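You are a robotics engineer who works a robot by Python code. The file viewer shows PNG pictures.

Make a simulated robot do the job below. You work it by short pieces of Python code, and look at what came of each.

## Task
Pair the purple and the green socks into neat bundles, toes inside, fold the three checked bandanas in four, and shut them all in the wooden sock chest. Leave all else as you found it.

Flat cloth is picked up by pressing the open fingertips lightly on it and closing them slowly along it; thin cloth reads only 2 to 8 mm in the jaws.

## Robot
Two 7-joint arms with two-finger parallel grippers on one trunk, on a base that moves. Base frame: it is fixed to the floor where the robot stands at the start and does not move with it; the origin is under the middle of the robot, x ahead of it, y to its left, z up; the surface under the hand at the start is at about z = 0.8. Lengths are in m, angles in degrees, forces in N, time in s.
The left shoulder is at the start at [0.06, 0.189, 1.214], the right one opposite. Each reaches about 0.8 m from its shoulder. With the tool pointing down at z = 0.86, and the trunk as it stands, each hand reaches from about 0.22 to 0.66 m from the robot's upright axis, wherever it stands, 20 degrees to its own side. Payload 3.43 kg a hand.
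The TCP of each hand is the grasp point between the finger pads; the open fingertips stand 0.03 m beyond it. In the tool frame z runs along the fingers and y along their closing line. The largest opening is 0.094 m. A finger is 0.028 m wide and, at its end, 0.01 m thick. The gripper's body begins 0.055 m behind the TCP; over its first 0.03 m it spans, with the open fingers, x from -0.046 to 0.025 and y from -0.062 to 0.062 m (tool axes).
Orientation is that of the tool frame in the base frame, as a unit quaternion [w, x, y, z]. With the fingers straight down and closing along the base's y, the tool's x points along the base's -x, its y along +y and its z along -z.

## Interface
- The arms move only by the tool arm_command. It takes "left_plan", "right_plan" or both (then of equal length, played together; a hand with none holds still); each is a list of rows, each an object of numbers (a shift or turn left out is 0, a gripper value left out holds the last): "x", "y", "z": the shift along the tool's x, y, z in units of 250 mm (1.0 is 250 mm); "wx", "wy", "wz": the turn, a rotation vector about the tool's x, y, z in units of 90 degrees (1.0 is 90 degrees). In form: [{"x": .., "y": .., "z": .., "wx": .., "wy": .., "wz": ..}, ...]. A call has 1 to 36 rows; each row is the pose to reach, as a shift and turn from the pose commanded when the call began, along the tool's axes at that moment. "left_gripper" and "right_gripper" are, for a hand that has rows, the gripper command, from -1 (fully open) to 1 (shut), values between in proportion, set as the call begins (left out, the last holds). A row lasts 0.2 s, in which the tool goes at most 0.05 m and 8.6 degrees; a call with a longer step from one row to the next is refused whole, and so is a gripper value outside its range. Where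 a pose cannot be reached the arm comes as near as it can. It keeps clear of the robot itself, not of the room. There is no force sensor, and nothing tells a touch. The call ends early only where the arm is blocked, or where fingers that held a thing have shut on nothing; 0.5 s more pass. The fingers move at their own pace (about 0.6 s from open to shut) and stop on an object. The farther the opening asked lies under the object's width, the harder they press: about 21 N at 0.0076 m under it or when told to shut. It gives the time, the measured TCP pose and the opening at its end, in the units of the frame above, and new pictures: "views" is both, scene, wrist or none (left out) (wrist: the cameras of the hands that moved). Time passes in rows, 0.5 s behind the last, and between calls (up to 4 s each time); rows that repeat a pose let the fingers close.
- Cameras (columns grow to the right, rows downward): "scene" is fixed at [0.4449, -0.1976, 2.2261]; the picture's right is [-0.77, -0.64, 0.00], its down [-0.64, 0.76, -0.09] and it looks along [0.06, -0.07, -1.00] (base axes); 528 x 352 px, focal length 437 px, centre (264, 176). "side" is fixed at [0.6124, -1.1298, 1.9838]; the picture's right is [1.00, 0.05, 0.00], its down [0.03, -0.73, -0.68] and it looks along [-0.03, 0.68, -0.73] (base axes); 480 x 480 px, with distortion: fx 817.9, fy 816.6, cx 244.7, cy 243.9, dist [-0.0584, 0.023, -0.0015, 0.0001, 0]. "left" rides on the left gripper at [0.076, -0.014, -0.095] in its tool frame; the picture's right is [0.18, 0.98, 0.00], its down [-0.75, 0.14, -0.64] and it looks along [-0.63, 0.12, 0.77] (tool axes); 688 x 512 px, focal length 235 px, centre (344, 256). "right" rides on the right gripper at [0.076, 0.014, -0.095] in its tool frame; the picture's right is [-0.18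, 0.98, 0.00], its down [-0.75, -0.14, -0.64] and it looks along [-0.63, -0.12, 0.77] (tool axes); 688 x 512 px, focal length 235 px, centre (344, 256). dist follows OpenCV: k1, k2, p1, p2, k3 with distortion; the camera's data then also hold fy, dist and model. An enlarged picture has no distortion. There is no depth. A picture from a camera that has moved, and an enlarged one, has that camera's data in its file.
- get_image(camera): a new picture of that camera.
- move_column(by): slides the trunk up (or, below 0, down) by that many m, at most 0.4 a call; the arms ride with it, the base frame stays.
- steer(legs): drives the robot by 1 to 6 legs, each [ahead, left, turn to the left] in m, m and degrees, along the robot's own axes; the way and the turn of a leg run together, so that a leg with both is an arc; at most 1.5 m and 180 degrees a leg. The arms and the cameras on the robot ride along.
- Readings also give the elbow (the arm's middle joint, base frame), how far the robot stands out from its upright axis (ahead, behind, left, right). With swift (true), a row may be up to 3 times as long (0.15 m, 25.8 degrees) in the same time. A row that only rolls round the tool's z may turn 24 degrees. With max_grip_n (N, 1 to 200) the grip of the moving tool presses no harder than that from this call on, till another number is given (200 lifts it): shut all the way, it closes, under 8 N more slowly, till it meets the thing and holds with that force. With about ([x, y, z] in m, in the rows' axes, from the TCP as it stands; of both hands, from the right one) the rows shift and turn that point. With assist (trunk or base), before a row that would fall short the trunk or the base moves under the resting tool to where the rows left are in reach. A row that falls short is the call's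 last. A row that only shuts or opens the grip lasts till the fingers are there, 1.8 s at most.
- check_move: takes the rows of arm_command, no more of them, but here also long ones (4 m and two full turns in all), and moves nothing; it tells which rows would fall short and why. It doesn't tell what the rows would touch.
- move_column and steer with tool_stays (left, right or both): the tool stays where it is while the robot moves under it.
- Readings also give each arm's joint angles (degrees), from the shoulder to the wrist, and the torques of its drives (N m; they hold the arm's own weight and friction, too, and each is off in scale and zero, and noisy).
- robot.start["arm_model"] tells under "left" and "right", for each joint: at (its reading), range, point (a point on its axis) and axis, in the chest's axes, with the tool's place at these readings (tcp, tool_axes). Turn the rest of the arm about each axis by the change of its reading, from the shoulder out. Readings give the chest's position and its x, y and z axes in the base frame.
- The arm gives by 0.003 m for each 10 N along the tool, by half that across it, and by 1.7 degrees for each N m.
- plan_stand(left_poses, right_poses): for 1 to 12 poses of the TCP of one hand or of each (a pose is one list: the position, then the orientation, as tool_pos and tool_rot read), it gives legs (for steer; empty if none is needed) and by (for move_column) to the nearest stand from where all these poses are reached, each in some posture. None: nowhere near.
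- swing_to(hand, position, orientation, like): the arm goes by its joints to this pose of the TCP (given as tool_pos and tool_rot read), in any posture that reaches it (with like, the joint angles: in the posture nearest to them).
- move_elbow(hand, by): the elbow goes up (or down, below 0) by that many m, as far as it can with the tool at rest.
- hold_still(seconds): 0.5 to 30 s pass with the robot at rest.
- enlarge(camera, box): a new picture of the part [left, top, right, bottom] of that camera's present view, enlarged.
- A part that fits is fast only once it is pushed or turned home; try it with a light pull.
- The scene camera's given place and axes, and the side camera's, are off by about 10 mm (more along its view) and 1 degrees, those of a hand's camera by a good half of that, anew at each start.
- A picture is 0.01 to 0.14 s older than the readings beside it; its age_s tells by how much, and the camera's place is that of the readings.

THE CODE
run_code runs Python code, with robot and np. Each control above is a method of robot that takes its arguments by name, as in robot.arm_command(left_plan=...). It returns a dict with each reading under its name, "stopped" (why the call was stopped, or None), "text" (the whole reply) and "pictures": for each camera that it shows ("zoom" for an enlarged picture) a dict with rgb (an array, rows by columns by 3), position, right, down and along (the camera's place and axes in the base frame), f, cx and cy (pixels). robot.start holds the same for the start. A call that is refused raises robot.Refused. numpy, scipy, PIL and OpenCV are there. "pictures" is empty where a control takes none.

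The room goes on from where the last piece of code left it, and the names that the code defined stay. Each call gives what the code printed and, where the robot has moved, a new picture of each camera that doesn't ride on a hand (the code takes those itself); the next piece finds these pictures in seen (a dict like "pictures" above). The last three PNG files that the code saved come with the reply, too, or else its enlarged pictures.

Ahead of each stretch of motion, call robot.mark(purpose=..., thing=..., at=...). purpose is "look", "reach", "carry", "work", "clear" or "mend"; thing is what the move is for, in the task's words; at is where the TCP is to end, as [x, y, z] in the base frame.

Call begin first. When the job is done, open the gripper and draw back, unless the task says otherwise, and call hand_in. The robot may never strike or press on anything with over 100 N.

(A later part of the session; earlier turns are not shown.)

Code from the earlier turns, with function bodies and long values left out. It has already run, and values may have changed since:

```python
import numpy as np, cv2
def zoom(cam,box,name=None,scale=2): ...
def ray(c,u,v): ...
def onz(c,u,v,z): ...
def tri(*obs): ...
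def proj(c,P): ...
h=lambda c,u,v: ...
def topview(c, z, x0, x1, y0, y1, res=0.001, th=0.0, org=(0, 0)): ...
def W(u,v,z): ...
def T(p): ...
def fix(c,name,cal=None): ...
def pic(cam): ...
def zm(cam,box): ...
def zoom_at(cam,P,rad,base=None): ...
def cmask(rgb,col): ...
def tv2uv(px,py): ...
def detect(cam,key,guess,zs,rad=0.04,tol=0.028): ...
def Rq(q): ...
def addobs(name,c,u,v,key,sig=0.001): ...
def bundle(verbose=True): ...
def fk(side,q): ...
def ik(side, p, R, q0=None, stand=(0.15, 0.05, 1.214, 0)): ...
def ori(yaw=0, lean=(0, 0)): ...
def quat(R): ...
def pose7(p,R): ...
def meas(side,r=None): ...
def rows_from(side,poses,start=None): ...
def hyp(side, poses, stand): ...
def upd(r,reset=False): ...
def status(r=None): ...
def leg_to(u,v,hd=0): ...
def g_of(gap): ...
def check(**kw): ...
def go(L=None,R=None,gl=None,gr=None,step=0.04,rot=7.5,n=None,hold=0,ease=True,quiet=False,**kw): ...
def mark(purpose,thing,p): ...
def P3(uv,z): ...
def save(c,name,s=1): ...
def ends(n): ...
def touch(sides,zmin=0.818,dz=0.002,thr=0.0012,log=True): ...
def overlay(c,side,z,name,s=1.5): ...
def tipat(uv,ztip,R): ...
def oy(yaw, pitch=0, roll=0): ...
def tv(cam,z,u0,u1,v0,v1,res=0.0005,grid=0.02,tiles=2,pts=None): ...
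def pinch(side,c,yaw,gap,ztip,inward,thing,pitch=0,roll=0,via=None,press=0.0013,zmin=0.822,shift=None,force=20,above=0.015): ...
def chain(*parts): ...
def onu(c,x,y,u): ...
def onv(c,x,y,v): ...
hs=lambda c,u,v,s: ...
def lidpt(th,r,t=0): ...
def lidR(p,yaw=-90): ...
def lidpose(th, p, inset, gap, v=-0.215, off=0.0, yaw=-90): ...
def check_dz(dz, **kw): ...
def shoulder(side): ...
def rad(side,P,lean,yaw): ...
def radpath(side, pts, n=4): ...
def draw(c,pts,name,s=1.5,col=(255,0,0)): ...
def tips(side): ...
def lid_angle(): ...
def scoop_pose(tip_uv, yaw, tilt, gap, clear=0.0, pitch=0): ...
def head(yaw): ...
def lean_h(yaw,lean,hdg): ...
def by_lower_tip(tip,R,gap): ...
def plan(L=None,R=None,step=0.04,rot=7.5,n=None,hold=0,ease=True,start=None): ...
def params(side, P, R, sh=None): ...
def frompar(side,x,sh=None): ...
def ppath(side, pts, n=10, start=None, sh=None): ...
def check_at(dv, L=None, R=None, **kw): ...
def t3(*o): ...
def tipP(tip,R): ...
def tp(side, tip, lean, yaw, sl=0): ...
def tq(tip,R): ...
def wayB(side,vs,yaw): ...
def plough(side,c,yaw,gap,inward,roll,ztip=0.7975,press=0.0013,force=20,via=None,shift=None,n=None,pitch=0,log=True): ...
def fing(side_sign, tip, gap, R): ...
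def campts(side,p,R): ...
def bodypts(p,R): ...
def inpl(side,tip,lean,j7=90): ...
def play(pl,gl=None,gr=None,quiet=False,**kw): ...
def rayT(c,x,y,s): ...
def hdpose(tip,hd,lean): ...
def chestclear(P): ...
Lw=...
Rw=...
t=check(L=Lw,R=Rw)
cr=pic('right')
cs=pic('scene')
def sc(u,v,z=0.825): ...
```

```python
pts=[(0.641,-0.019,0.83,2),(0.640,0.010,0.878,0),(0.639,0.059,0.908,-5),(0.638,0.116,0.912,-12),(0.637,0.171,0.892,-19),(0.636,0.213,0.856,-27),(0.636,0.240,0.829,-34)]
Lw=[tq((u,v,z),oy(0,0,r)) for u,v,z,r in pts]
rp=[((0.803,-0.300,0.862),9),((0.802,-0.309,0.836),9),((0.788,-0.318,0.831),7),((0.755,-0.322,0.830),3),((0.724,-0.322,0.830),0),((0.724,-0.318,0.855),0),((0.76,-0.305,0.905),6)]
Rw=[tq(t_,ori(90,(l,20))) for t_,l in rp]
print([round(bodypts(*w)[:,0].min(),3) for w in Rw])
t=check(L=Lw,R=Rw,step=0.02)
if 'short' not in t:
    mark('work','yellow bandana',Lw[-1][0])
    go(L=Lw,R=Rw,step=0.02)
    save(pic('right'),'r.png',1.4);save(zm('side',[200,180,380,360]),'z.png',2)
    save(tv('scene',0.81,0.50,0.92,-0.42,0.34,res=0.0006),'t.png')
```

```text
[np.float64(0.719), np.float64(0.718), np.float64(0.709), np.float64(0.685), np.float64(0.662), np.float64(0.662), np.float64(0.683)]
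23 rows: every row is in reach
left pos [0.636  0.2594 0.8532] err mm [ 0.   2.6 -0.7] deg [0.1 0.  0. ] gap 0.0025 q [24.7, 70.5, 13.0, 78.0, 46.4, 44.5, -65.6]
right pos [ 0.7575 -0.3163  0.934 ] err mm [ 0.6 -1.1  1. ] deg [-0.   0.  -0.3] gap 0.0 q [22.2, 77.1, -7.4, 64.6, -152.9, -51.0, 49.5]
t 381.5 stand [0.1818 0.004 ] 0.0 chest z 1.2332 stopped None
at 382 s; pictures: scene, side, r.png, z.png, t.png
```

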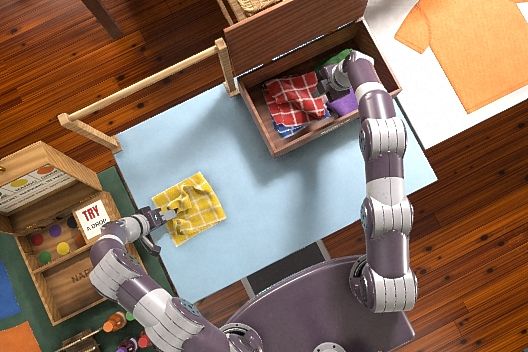

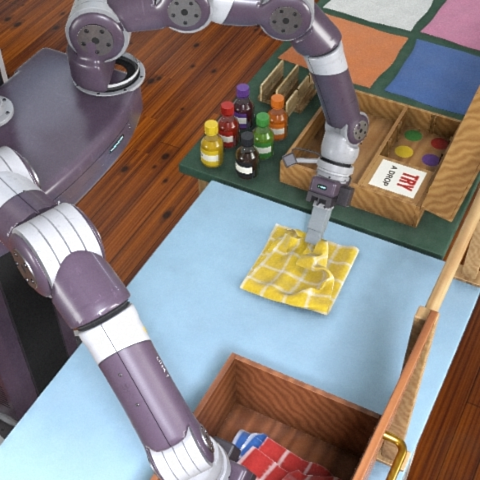

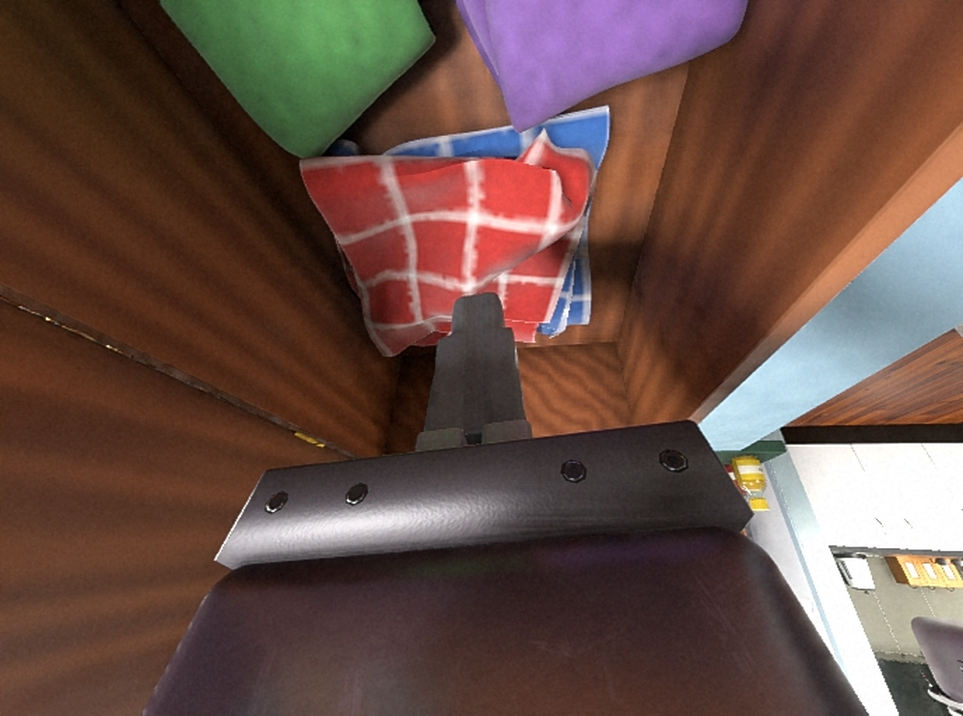

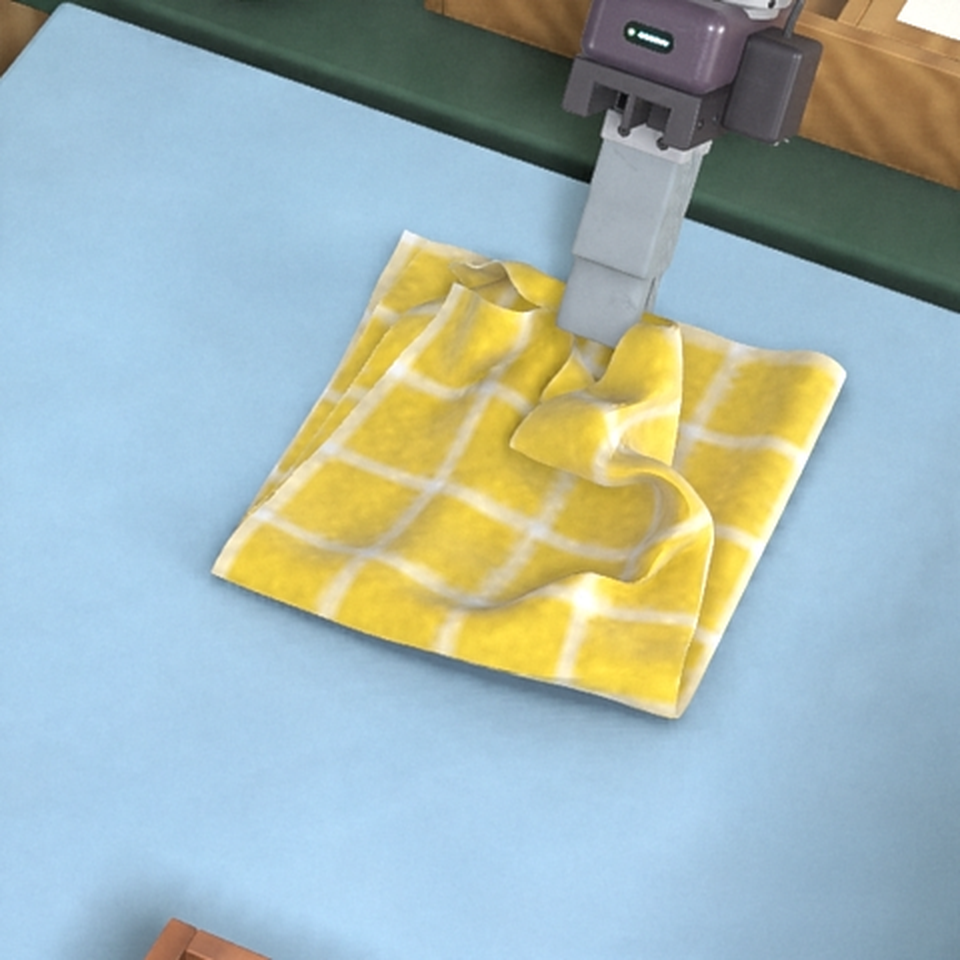

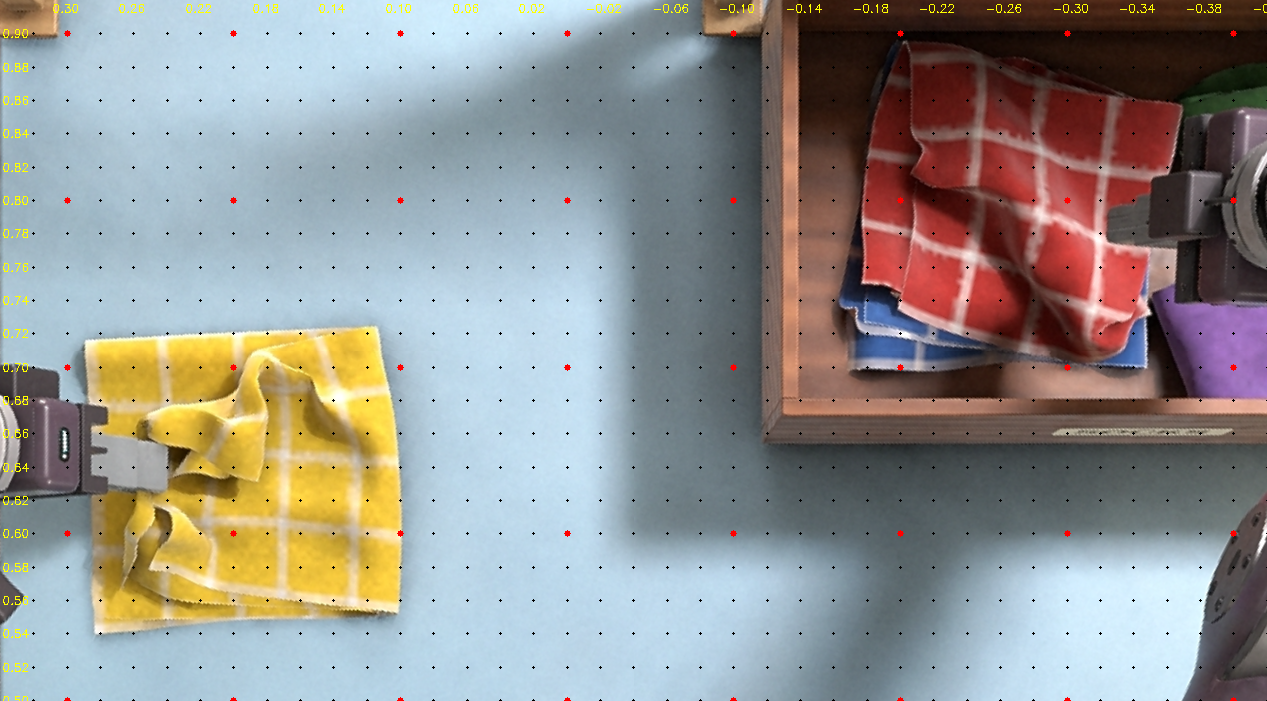

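```python
go(L=[tq((0.630,0.259,0.822),oy(0,0,-36))],n=3,quiet=True)
mark('work','yellow bandana',fing(-1,(0.63,0.30,0.812),0.036,oy(0,0,-8))[0])
go(L=[fing(-1,(0.630,0.252,0.826),0.036,oy(0,0,-25)),fing(-1,(0.630,0.253,0.815),0.036,oy(0,0,-12))],gl=0.036,n=4,quiet=True)
go(L=[fing(-1,(0.631,0.268,0.811),0.036,oy(0,0,-8)),fing(-1,(0.632,0.296,0.8095),0.036,oy(0,0,-6)),fing(-1,(0.634,0.303,0.828),0.036,oy(0,0,-6)),fing(-1,(0.635,0.298,0.856),0.036,oy(0,0,-6))],step=0.016)
save(pic('left'),'l.png',1.4);save(zm('side',[200,180,380,360]),'z.png',2)
save(tv('scene',0.80,0.48,0.78,-0.02,0.34,res=0.0005),'t.png')
```

```text
left pos [0.6347 0.3203 0.8834] err mm [-0.3  1.3 -0.6] deg [-0.   0.1 -0. ] gap 0.0355 q [20.8, 59.4, 11.3, 90.9, 15.7, 21.3, -35.3]
right pos [ 0.7576 -0.3164  0.9338] err mm [ 0.6 -1.2  0.8] deg [-0.1  0.2 -0.1] gap 0.0 q [22.2, 77.1, -7.4, 64.6, -152.9, -51.0, 49.5]
t 386.5 stand [0.1818 0.004 ] 0.0 chest z 1.2332 stopped None
at 386 s; pictures: scene, side, l.png, z.png, t.png
```

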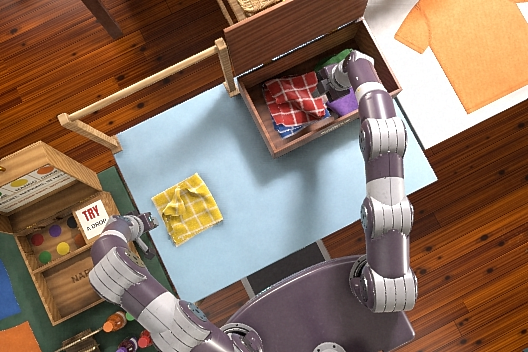

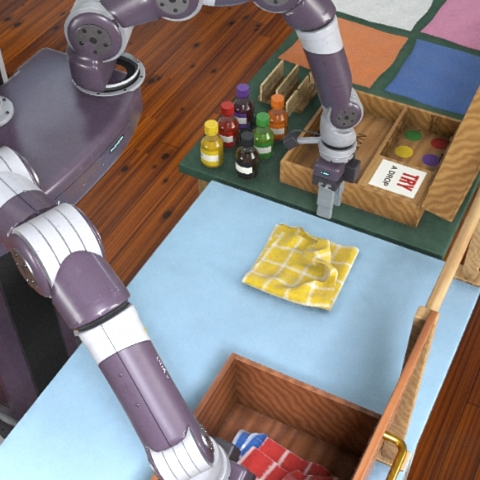

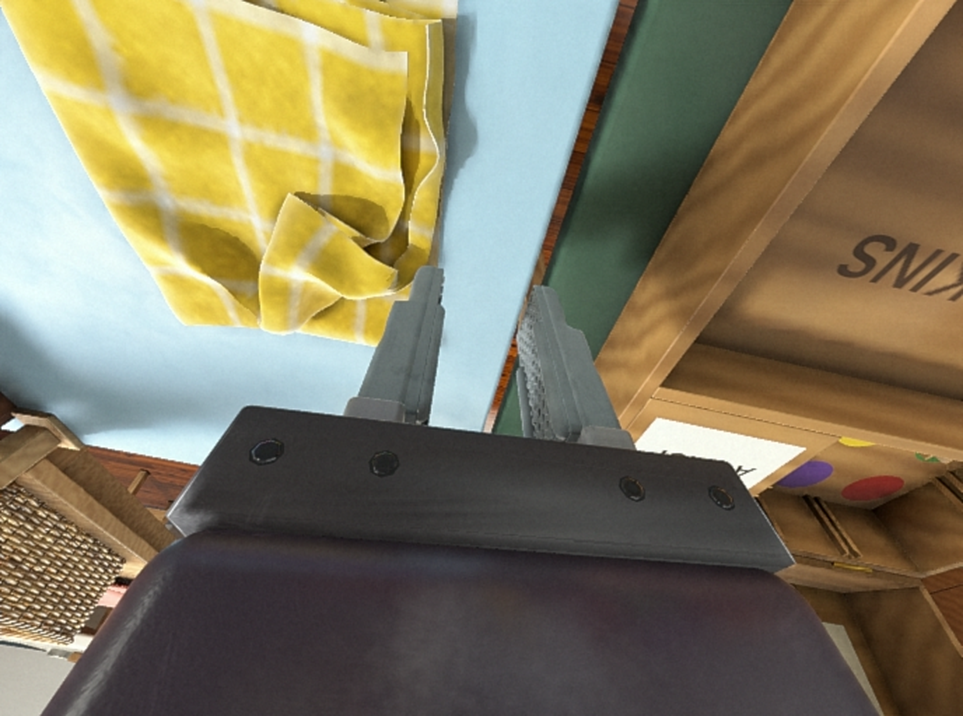

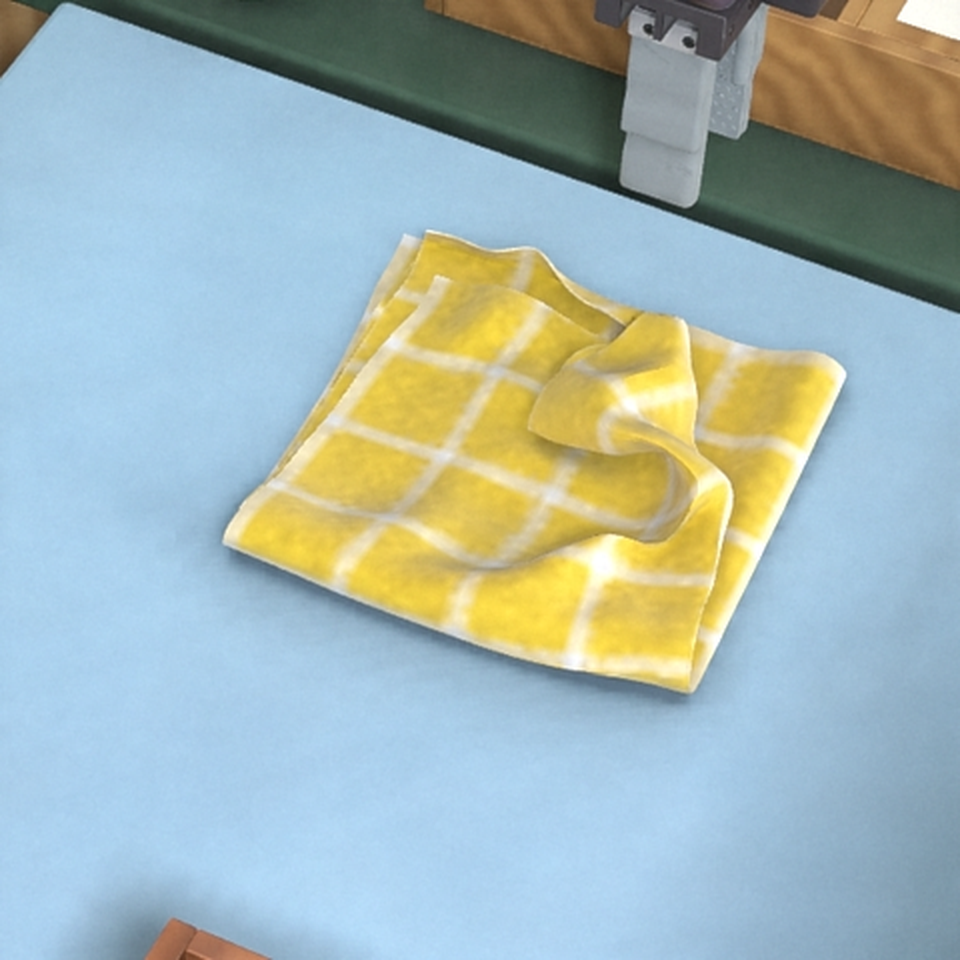

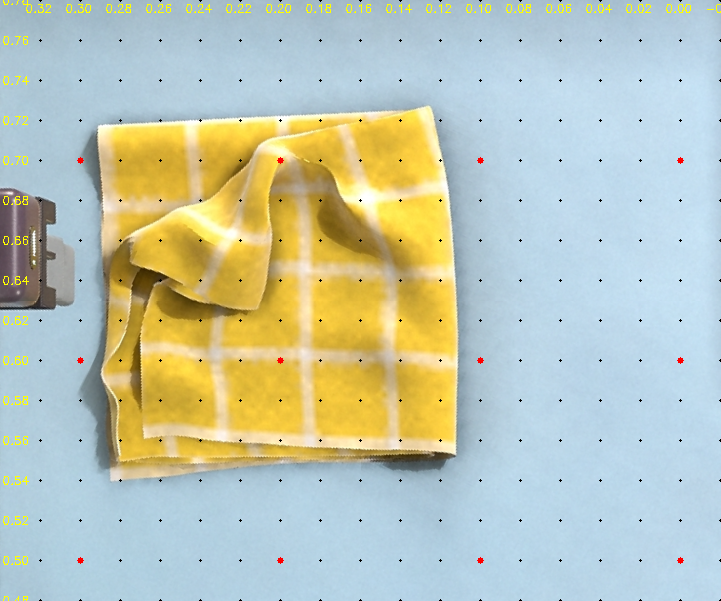

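```python
cl=pic('left');cs=pic('scene');zs=zm('side',[200,180,380,360])
print('flap corner',t3(hs(cl,293,193,1.4),hs(zs,528,428,2)),t3(hs(cl,293,193,1.4),sc(0.626,0.211,0.80)))
print('flap 2',t3(hs(cl,392,268,1.4),sc(0.653,0.273,0.80)))
print('flat crossing',t3(hs(cl,328,152,1.4),hs(zs,497,372,2)))
save(zm('right',[195,50,455,270]),'r.png',1.5);save(tv('scene',0.83,0.66,0.92,-0.42,-0.14,res=0.0003),'t.png');save(zm('side',[220,410,370,480]),'z.png',2)
```

```text
flap corner (array([0.6249, 0.2109, 0.8047]), array([0.1, 0.1])) (array([0.6255, 0.2104, 0.8037]), array([0.2, 0.2]))
flap 2 (array([0.6493, 0.2682, 0.8177]), array([2.1, 2.1]))
flat crossing (array([0.6027, 0.2313, 0.8039]), array([0.2, 0.2]))
at 386 s; pictures: r.png, t.png, z.png
```

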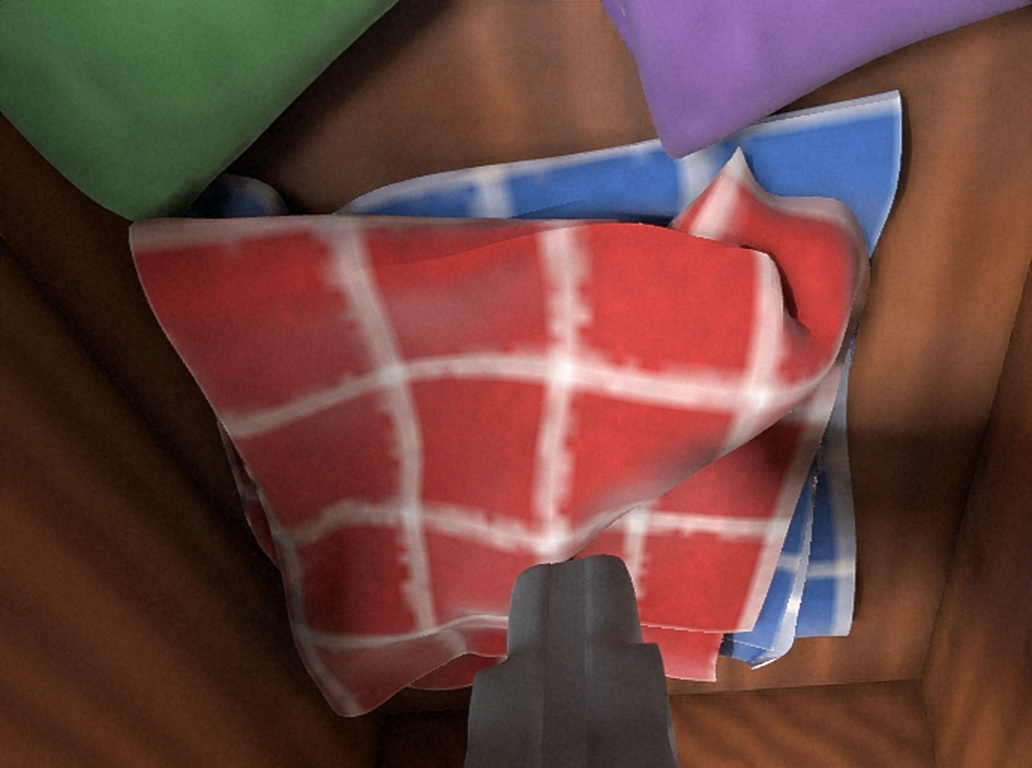

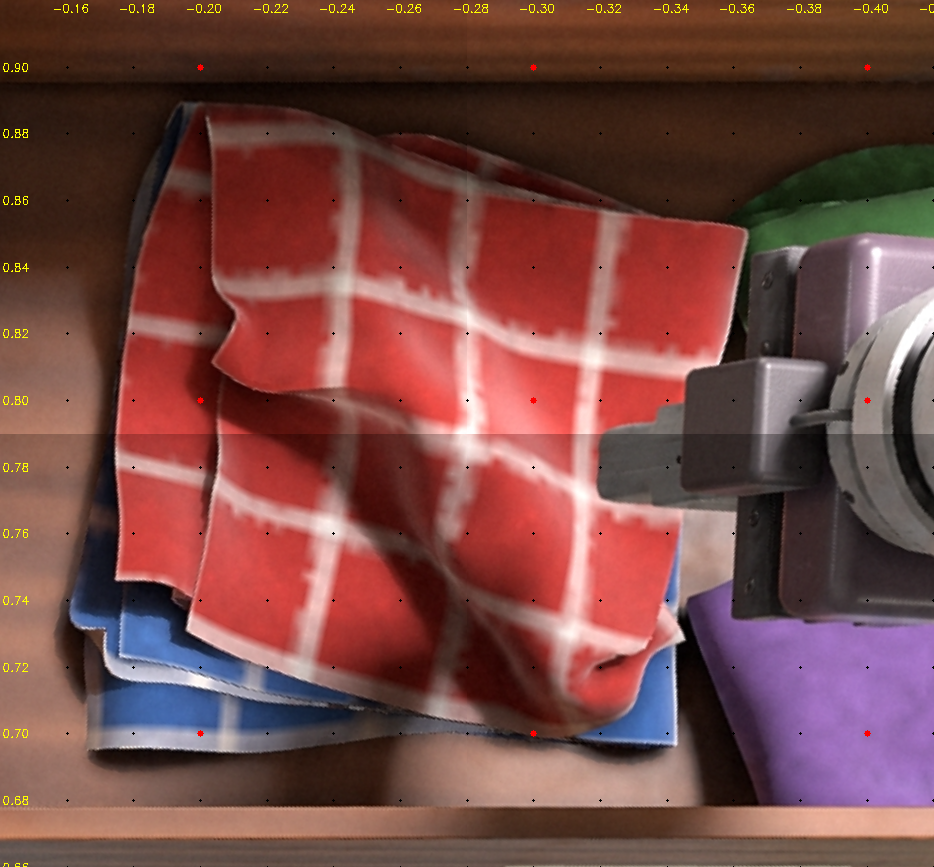

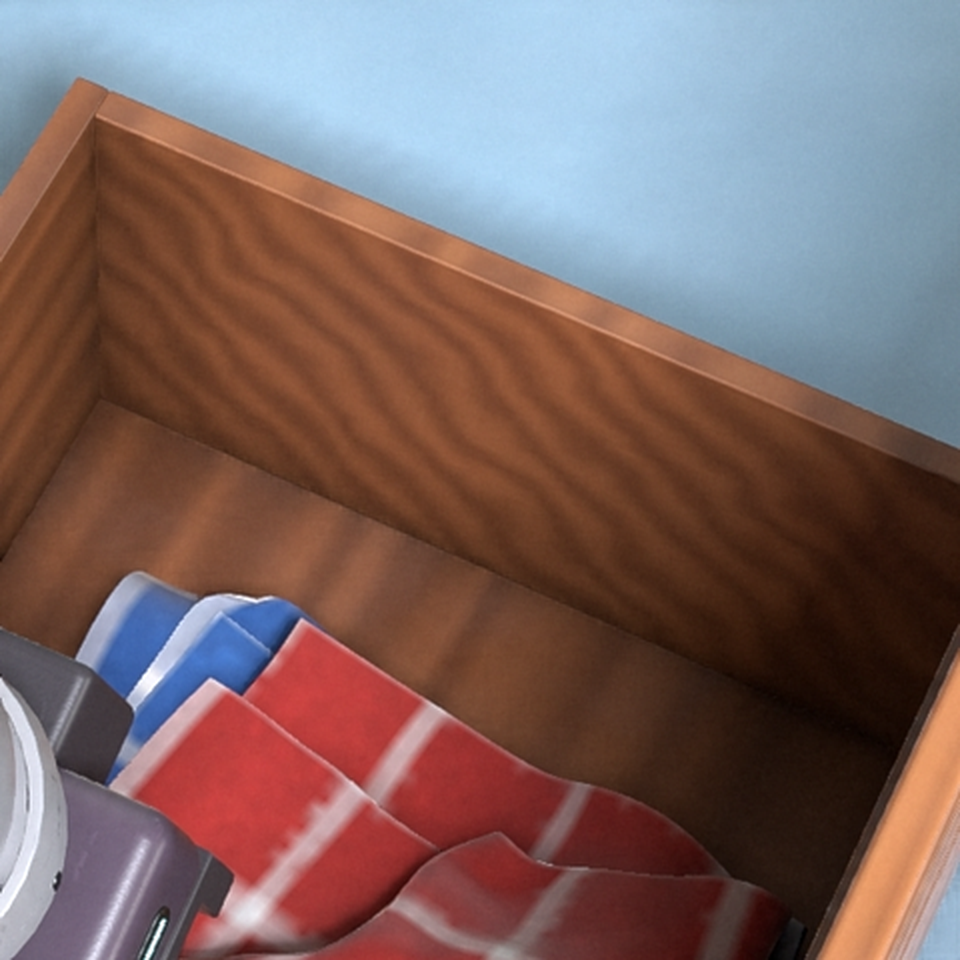

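```python
zr=zm('right',[195,50,455,270]);cs=pic('scene')
for nm,r_,s_ in(('spine mid',(555,226),(0.765,-0.343)),('spine far line',(340,226),(0.810,-0.355)),('far corner',(131,226),(0.851,-0.364)),('spine near line',(765,254),(0.726,-0.333)),('mid x first',(564,373),(0.771,-0.315)),('far x first',(395,375),(0.814,-0.317)),('near x first',(760,400),(0.731,-0.310)),('curl corner',(740,148),(0.728,-0.345)),('blue corner',(900,92),(0.697,-0.343)),('ridge',(550,545),(0.788,-0.281))):
    print(nm,t3(hs(zr,*r_,1.5),sc(*s_,0.83)))
o,dd=rayT(zr,490,172,1.5)
for v in(-0.343,-0.346,-0.349): print('blue spine',(o+dd*(v-o[1])/dd[1]).round(4))
save(tv('right',0.83,0.68,0.90,-0.40,-0.24,res=0.00025),'t.png')
```

```text
spine mid (array([ 0.7628, -0.3407,  0.8394]), array([0.3, 0.3]))
spine far line (array([ 0.804 , -0.3506,  0.8436]), array([2.8, 2.8]))
far corner (array([ 0.8442, -0.3584,  0.8428]), array([3.8, 3.8]))
spine near line (array([ 0.724 , -0.33  ,  0.8424]), array([0.1, 0.1]))
mid x first (array([ 0.7677, -0.3119,  0.8435]), array([0.5, 0.5]))
far x first (array([ 0.8092, -0.3143,  0.8381]), array([2.9, 2.9]))
near x first (array([ 0.7266, -0.305 ,  0.8526]), array([0.4, 0.4]))
curl corner (array([ 0.7276, -0.3444,  0.8325]), array([0., 0.]))
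blue corner (array([ 0.6984, -0.3443,  0.824 ]), array([0.5, 0.5]))
ridge (array([ 0.7801, -0.275 ,  0.8585]), array([1.7, 1.7]))
blue spine [ 0.7764 -0.343   0.8199]
blue spine [ 0.7749 -0.346   0.8263]
blue spine [ 0.7734 -0.349   0.8327]
at 386 s; pictures: t.png
```

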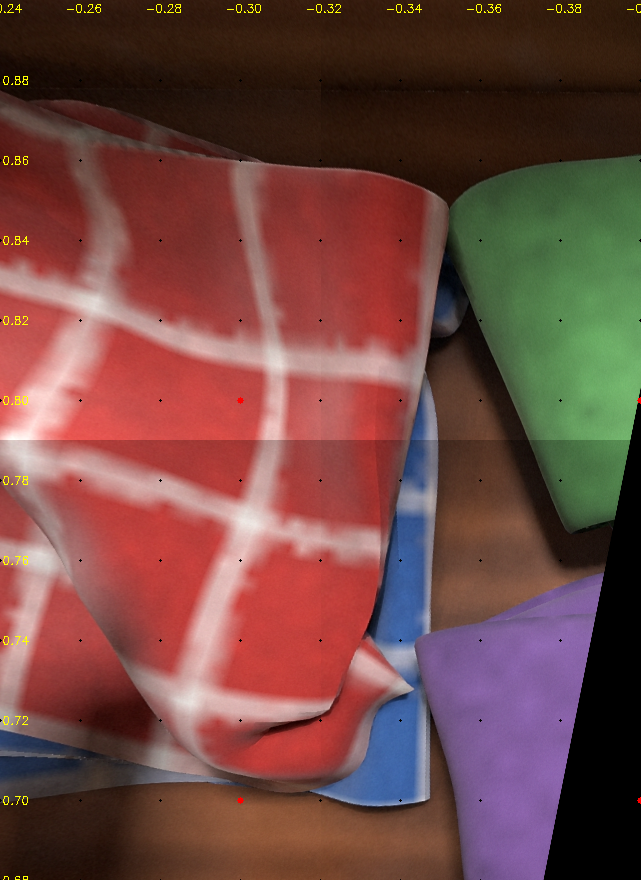

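```python
Rr=oy(166,-5,-28)
def lowpad(tip,gap,R): return fing(+1,tip,gap,R)   # +y finger is the low one here
pre=lowpad((0.767,-0.350,0.838),0.036,Rr)
Rw=[tq((0.765,-0.322,0.895),ori(125,(8,23))),(pre[0]+[0,0,0.02],ori(155,(10,26))),pre]
def lp(tip,yaw=35): return tp('left',tip,-5,yaw)
Lw=ppath('left',[lp((0.615,0.262,0.852),15),lp((0.600,0.216,0.830),33),lp((0.601,0.215,0.8085)),lp((0.65,0.245,0.8095)),lp((0.69,0.272,0.815)),lp((0.725,0.293,0.819)),lp((0.728,0.30,0.855))])
t=check(R=Rw);t2=check(L=Lw,step=0.02)
if 'short' not in t+t2:
    a=plan(L=Lw,step=0.02)['left'];b=plan(R=Rw,step=0.02,rot=6)['right']
    n=max(len(a),len(b));a+=[a[-1]]*(n-len(a));b+=[b[-1]]*(n-len(b))
    mark('mend','yellow bandana',Lw[-1][0])
    play({'left':a,'right':b},gl=0.012,gr=0.036)
    save(pic('right'),'r.png',1.5);save(zm('side',[200,180,380,360]),'z.png',2)
    save(tv('scene',0.80,0.48,0.78,-0.02,0.34,res=0.0005),'t.png')
```

```text
13 rows: every row is in reach
19 rows: every row is in reach
left pos [0.7305 0.3017 0.8843] err mm [-0.1  1.2 -0.6] deg [ 0.1 -0.   0.1] gap 0.0125 q [12.6, 75.3, 1.0, 64.4, -0.1, 44.1, 22.8]
right pos [ 0.7651 -0.3492  0.8731] err mm [ 0.6 -1.7  0.3] deg [-0.   0.1 -0.4] gap 0.036 q [27.7, 91.6, -6.3, 45.9, -145.2, -56.4, -36.5]
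t 390.6 stand [0.1818 0.004 ] 0.0 chest z 1.2334 stopped None
at 391 s; pictures: scene, side, r.png, z.png, t.png
```

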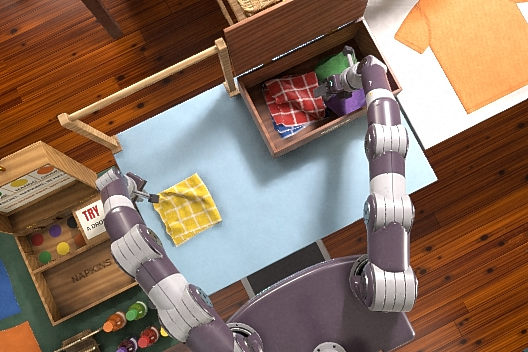

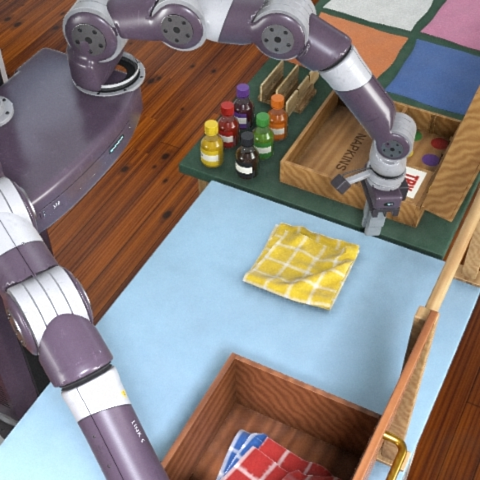

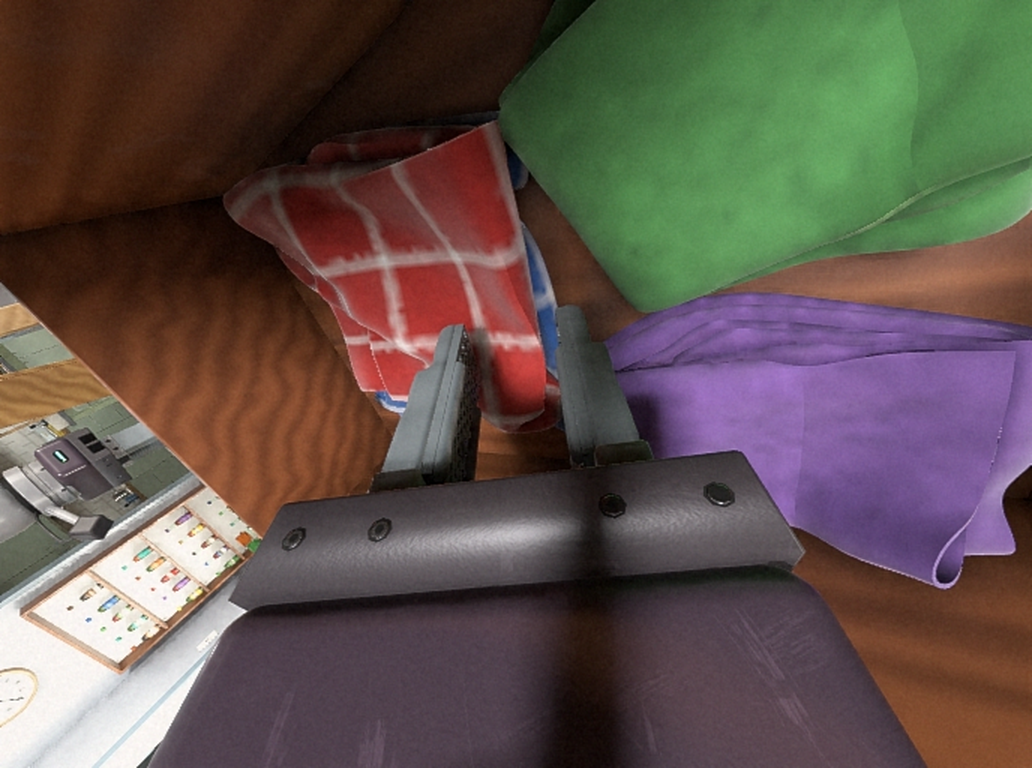

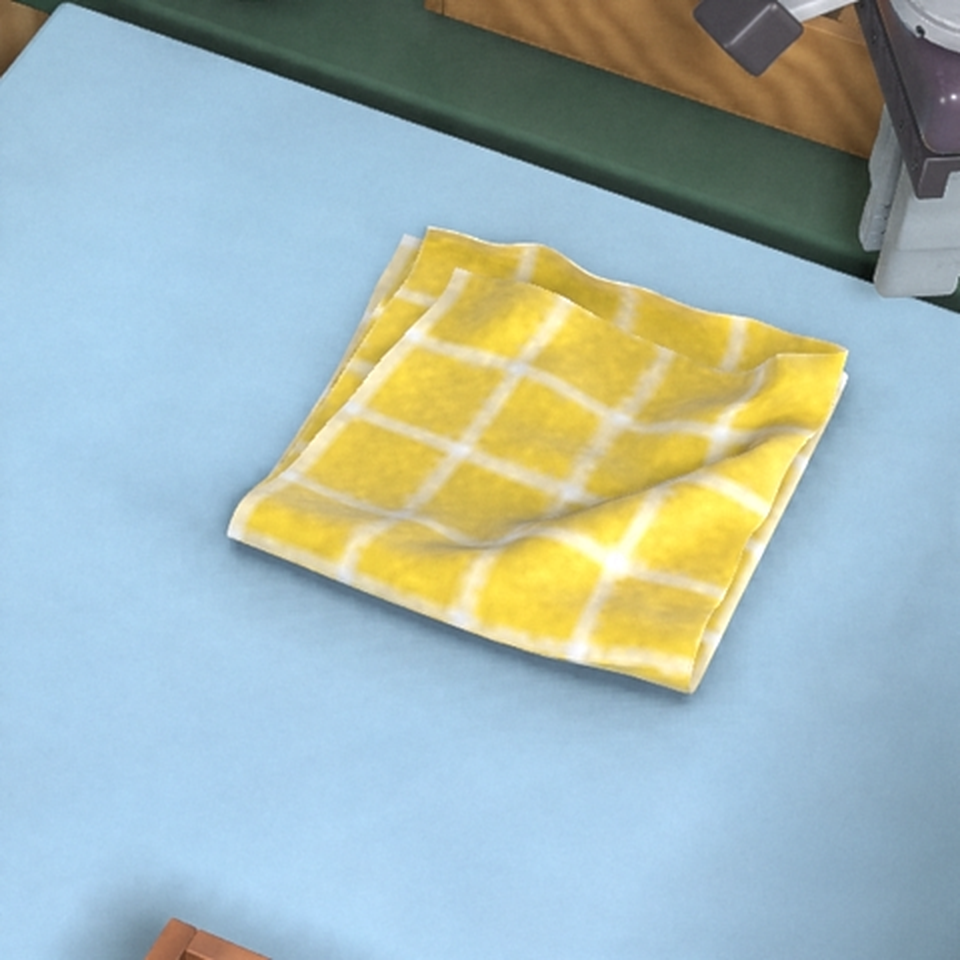

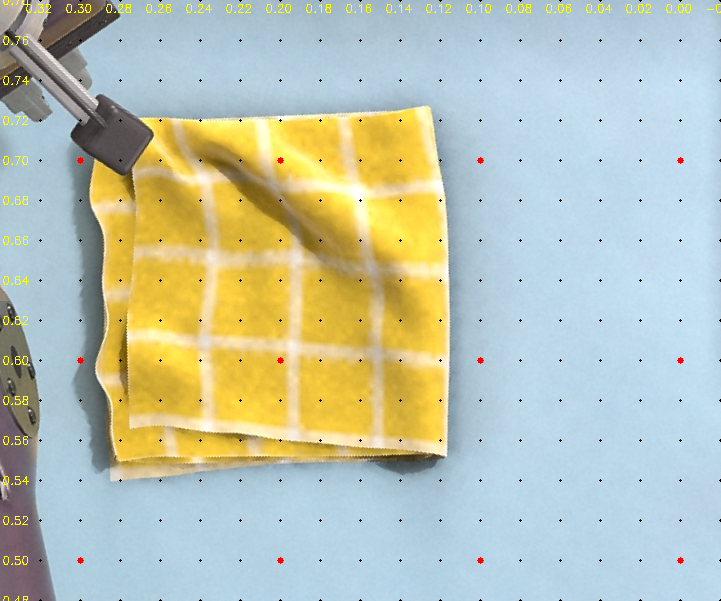

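```python
zr2=zm('right',[290,130,410,300]);save(zr2,'r.png',1.6)
def t_(r1,r2): return t3(hs(zr,*r1,1.5),hs(zr2,*r2,1.6))
print(np.round(tips('right'),4))
```

```text
[[ 0.7605 -0.3171  0.8539]
 [ 0.754  -0.3483  0.8371]
 [ 0.7875 -0.324   0.8563]
 [ 0.781  -0.3552  0.8395]]
at 391 s; pictures: r.png
```

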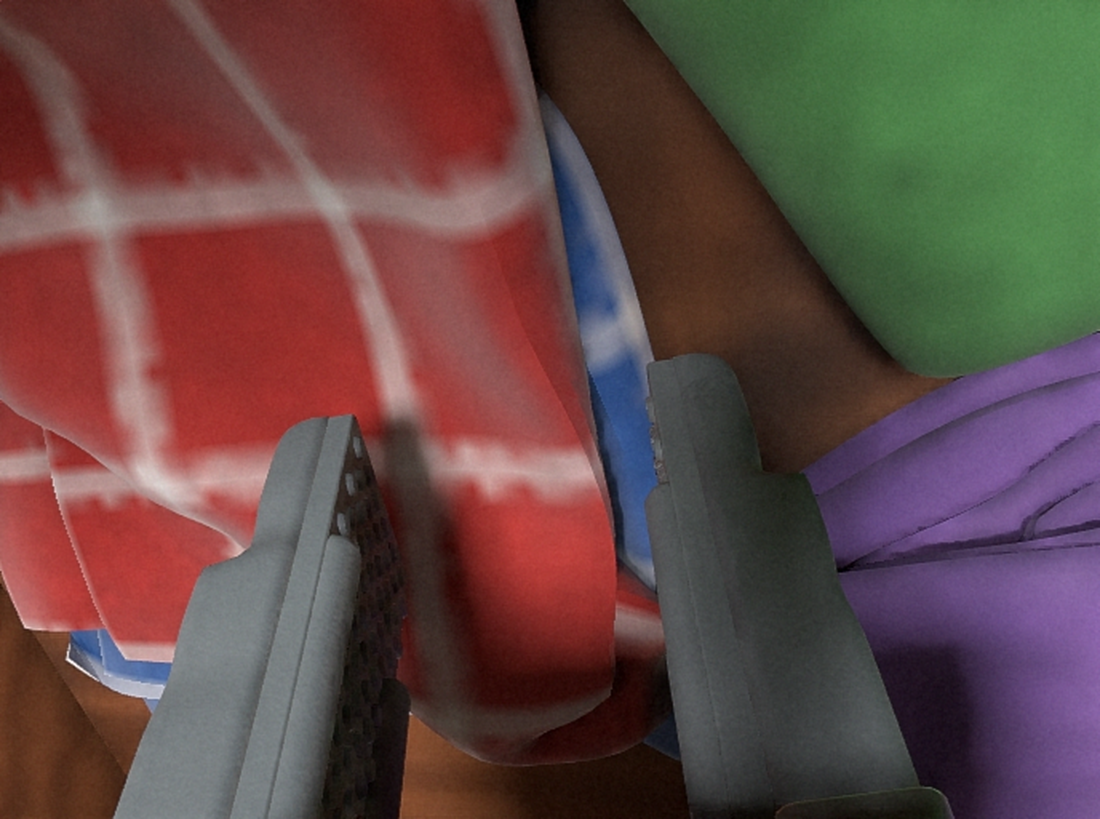

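```python
print('mid x first',t_((564,373),(418,468)))
print('far x first',t_((395,375),(330,203)))
print('blue spine x line',t_((490,174),(638,325)))
print('red mid apex',t_((555,226),(600,468)))
print('red far line apex',t_((340,226),(548,185)))
print('second x mid',t_((550,545),(150,478)))
```

```text
mid x first (array([ 0.7686, -0.3068,  0.8359]), array([0.4, 0.4]))
far x first (array([ 0.8089, -0.3099,  0.8322]), array([0.2, 0.2]))
blue spine x line (array([ 0.7774, -0.341 ,  0.8162]), array([0., 0.]))
red mid apex (array([ 0.7636, -0.3377,  0.8337]), array([0.1, 0.1]))
red far line apex (array([ 0.8033, -0.3479,  0.838 ]), array([0.3, 0.3]))
second x mid (array([ 0.7806, -0.2675,  0.8519]), array([0.4, 0.4]))
at 391 s; pictures: none, as the robot has not moved
```

```python
mark('mend','red bandana',lowpad((0.771,-0.316,0.823),0.006,Rr)[0])
go(R=[lowpad((0.767,-0.343,0.829),0.036,Rr),lowpad((0.768,-0.337,0.8235),0.036,Rr)],n=3,quiet=True)
go(R=[lowpad((0.772,-0.317,0.8235),0.008,Rr)],gr=0,n=3,hold=1,ease=False,max_grip_n=15)
save(zm('right',[250,90,430,300]),'r.png',1.5);save(tv('scene',0.83,0.66,0.92,-0.42,-0.14,res=0.0003),'t.png')
```

```text
left pos [0.7303 0.3019 0.8839] err mm [-0.2  1.3 -1. ] deg [ 0.1 -0.   0.1] gap 0.0125 q [12.6, 75.4, 0.9, 64.3, -0.1, 44.1, 22.8]
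right pos [ 0.7684 -0.3282  0.8524] err mm [ 1.4 -1.5  0.6] deg [-0.1  0.3  0. ] gap 0.002 q [25.6, 94.1, -5.8, 44.2, -144.4, -54.6, -36.0]
t 393.0 stand [0.1818 0.004 ] 0.0 chest z 1.2334 stopped None
at 393 s; pictures: scene, side, r.png, t.png
```

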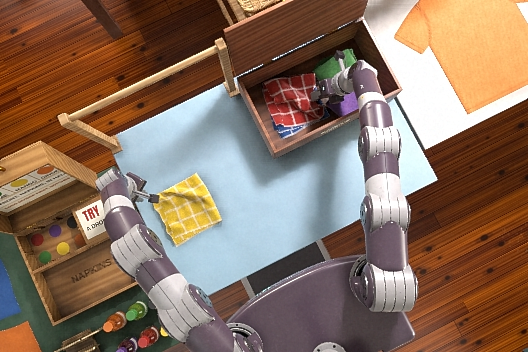

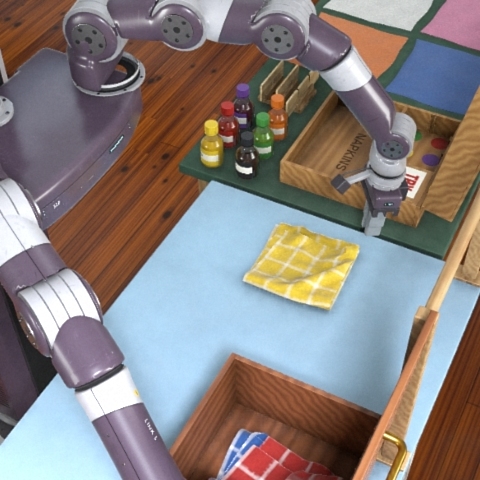

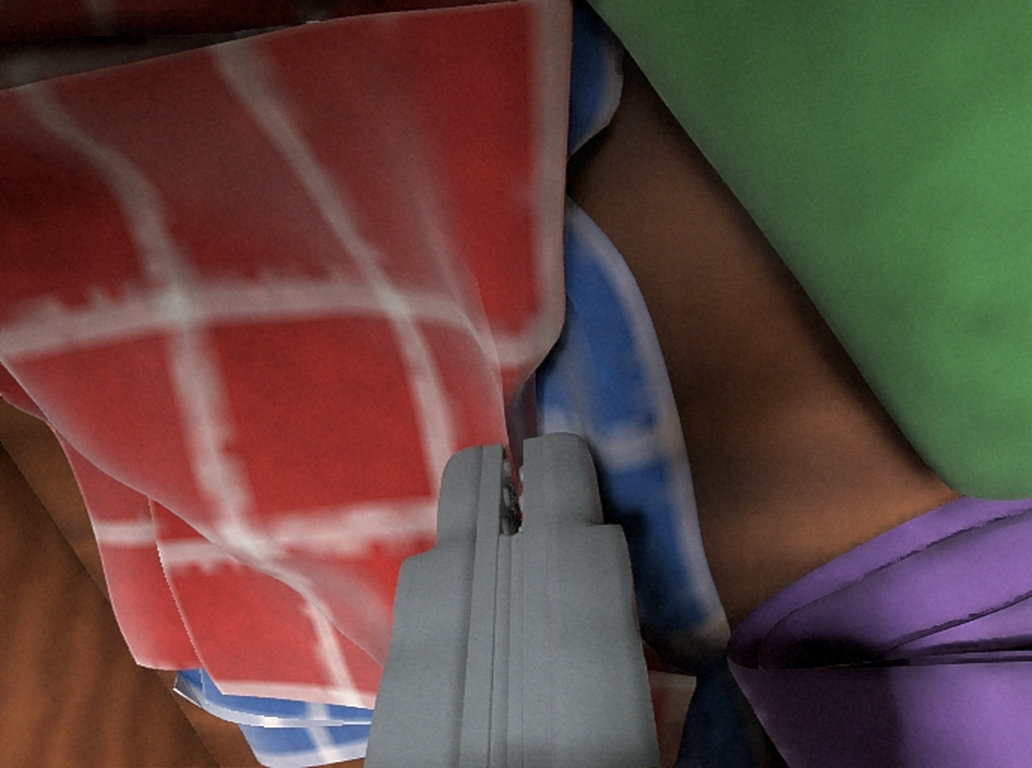

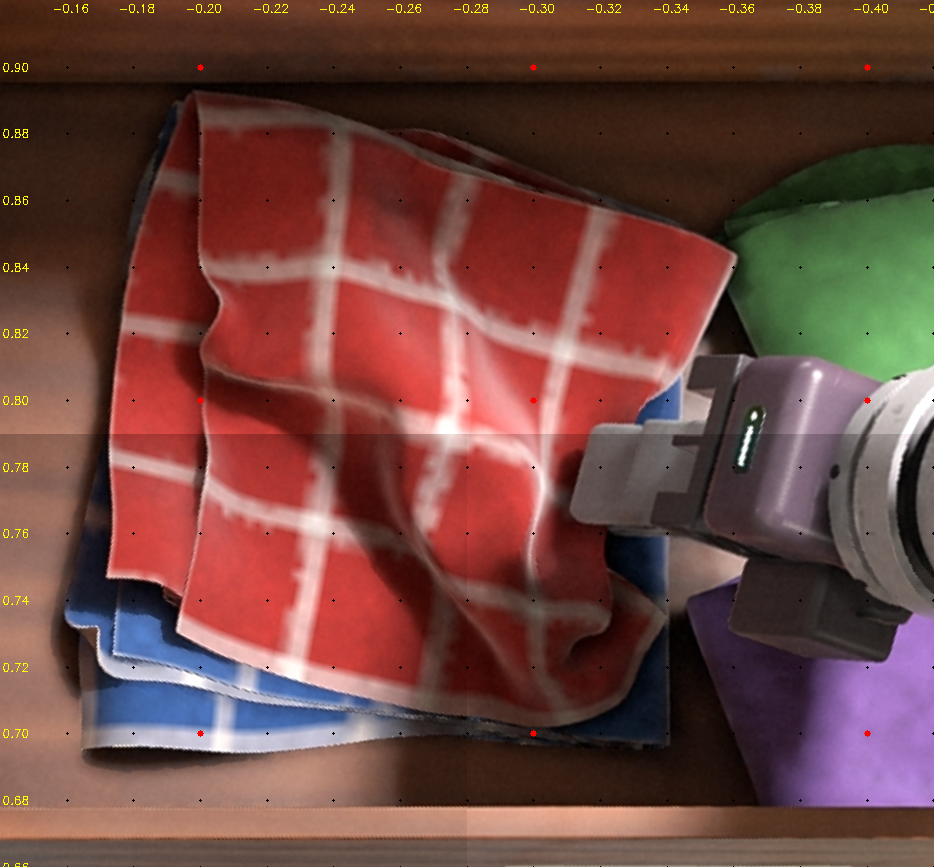

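```python
import inspect
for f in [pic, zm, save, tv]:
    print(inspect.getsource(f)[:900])
status()
cs=pic('scene'); csd=pic('side'); cr=pic('right')
save(cr['rgb'],'a.png',1.5)
print(cr.keys())
```

```text
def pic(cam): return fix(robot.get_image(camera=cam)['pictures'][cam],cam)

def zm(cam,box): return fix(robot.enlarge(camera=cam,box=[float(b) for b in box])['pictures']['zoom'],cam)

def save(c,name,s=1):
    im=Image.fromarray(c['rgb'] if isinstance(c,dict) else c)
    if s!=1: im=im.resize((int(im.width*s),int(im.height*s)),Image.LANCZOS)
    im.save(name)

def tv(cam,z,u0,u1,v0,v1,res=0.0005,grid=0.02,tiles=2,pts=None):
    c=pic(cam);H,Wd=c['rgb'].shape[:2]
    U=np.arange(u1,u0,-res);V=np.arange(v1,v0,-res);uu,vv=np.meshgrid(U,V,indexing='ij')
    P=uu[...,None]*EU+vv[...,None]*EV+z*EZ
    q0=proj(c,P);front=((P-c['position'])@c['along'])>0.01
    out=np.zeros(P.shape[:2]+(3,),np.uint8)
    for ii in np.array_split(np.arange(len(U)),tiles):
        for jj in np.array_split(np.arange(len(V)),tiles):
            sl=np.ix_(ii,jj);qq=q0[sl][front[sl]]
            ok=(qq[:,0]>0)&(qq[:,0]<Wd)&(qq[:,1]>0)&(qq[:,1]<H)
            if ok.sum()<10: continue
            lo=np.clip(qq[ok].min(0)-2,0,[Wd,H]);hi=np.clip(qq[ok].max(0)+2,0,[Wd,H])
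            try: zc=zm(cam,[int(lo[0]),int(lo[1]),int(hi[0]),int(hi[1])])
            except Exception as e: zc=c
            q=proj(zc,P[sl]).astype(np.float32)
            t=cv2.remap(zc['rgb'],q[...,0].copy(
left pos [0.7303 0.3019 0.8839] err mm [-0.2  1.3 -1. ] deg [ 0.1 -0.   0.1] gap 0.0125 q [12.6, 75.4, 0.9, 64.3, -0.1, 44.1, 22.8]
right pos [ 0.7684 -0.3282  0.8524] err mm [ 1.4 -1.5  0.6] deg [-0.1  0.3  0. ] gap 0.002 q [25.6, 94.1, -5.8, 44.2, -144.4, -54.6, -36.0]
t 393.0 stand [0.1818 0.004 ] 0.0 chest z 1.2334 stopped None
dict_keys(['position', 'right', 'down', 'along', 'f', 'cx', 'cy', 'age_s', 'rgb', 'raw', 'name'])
at 393 s; pictures: a.png
```

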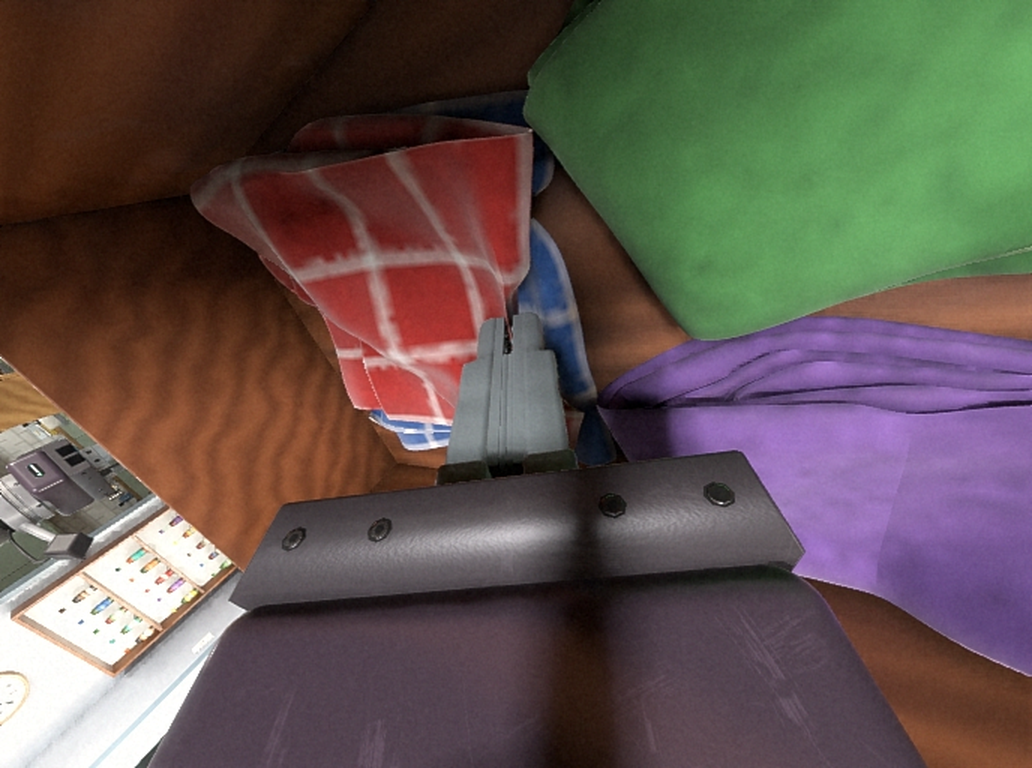

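```python
z=zm('right',[260,150,420,270]); save(z,'a.png',1.3)
im=tv('scene',0.83,0.62,0.95,-0.58,-0.08,res=0.0005); save(im,'b.png')
cl=pic('left'); save(cl,'c.png',1.5)
```

```text
at 393 s; pictures: a.png, b.png, c.png
```

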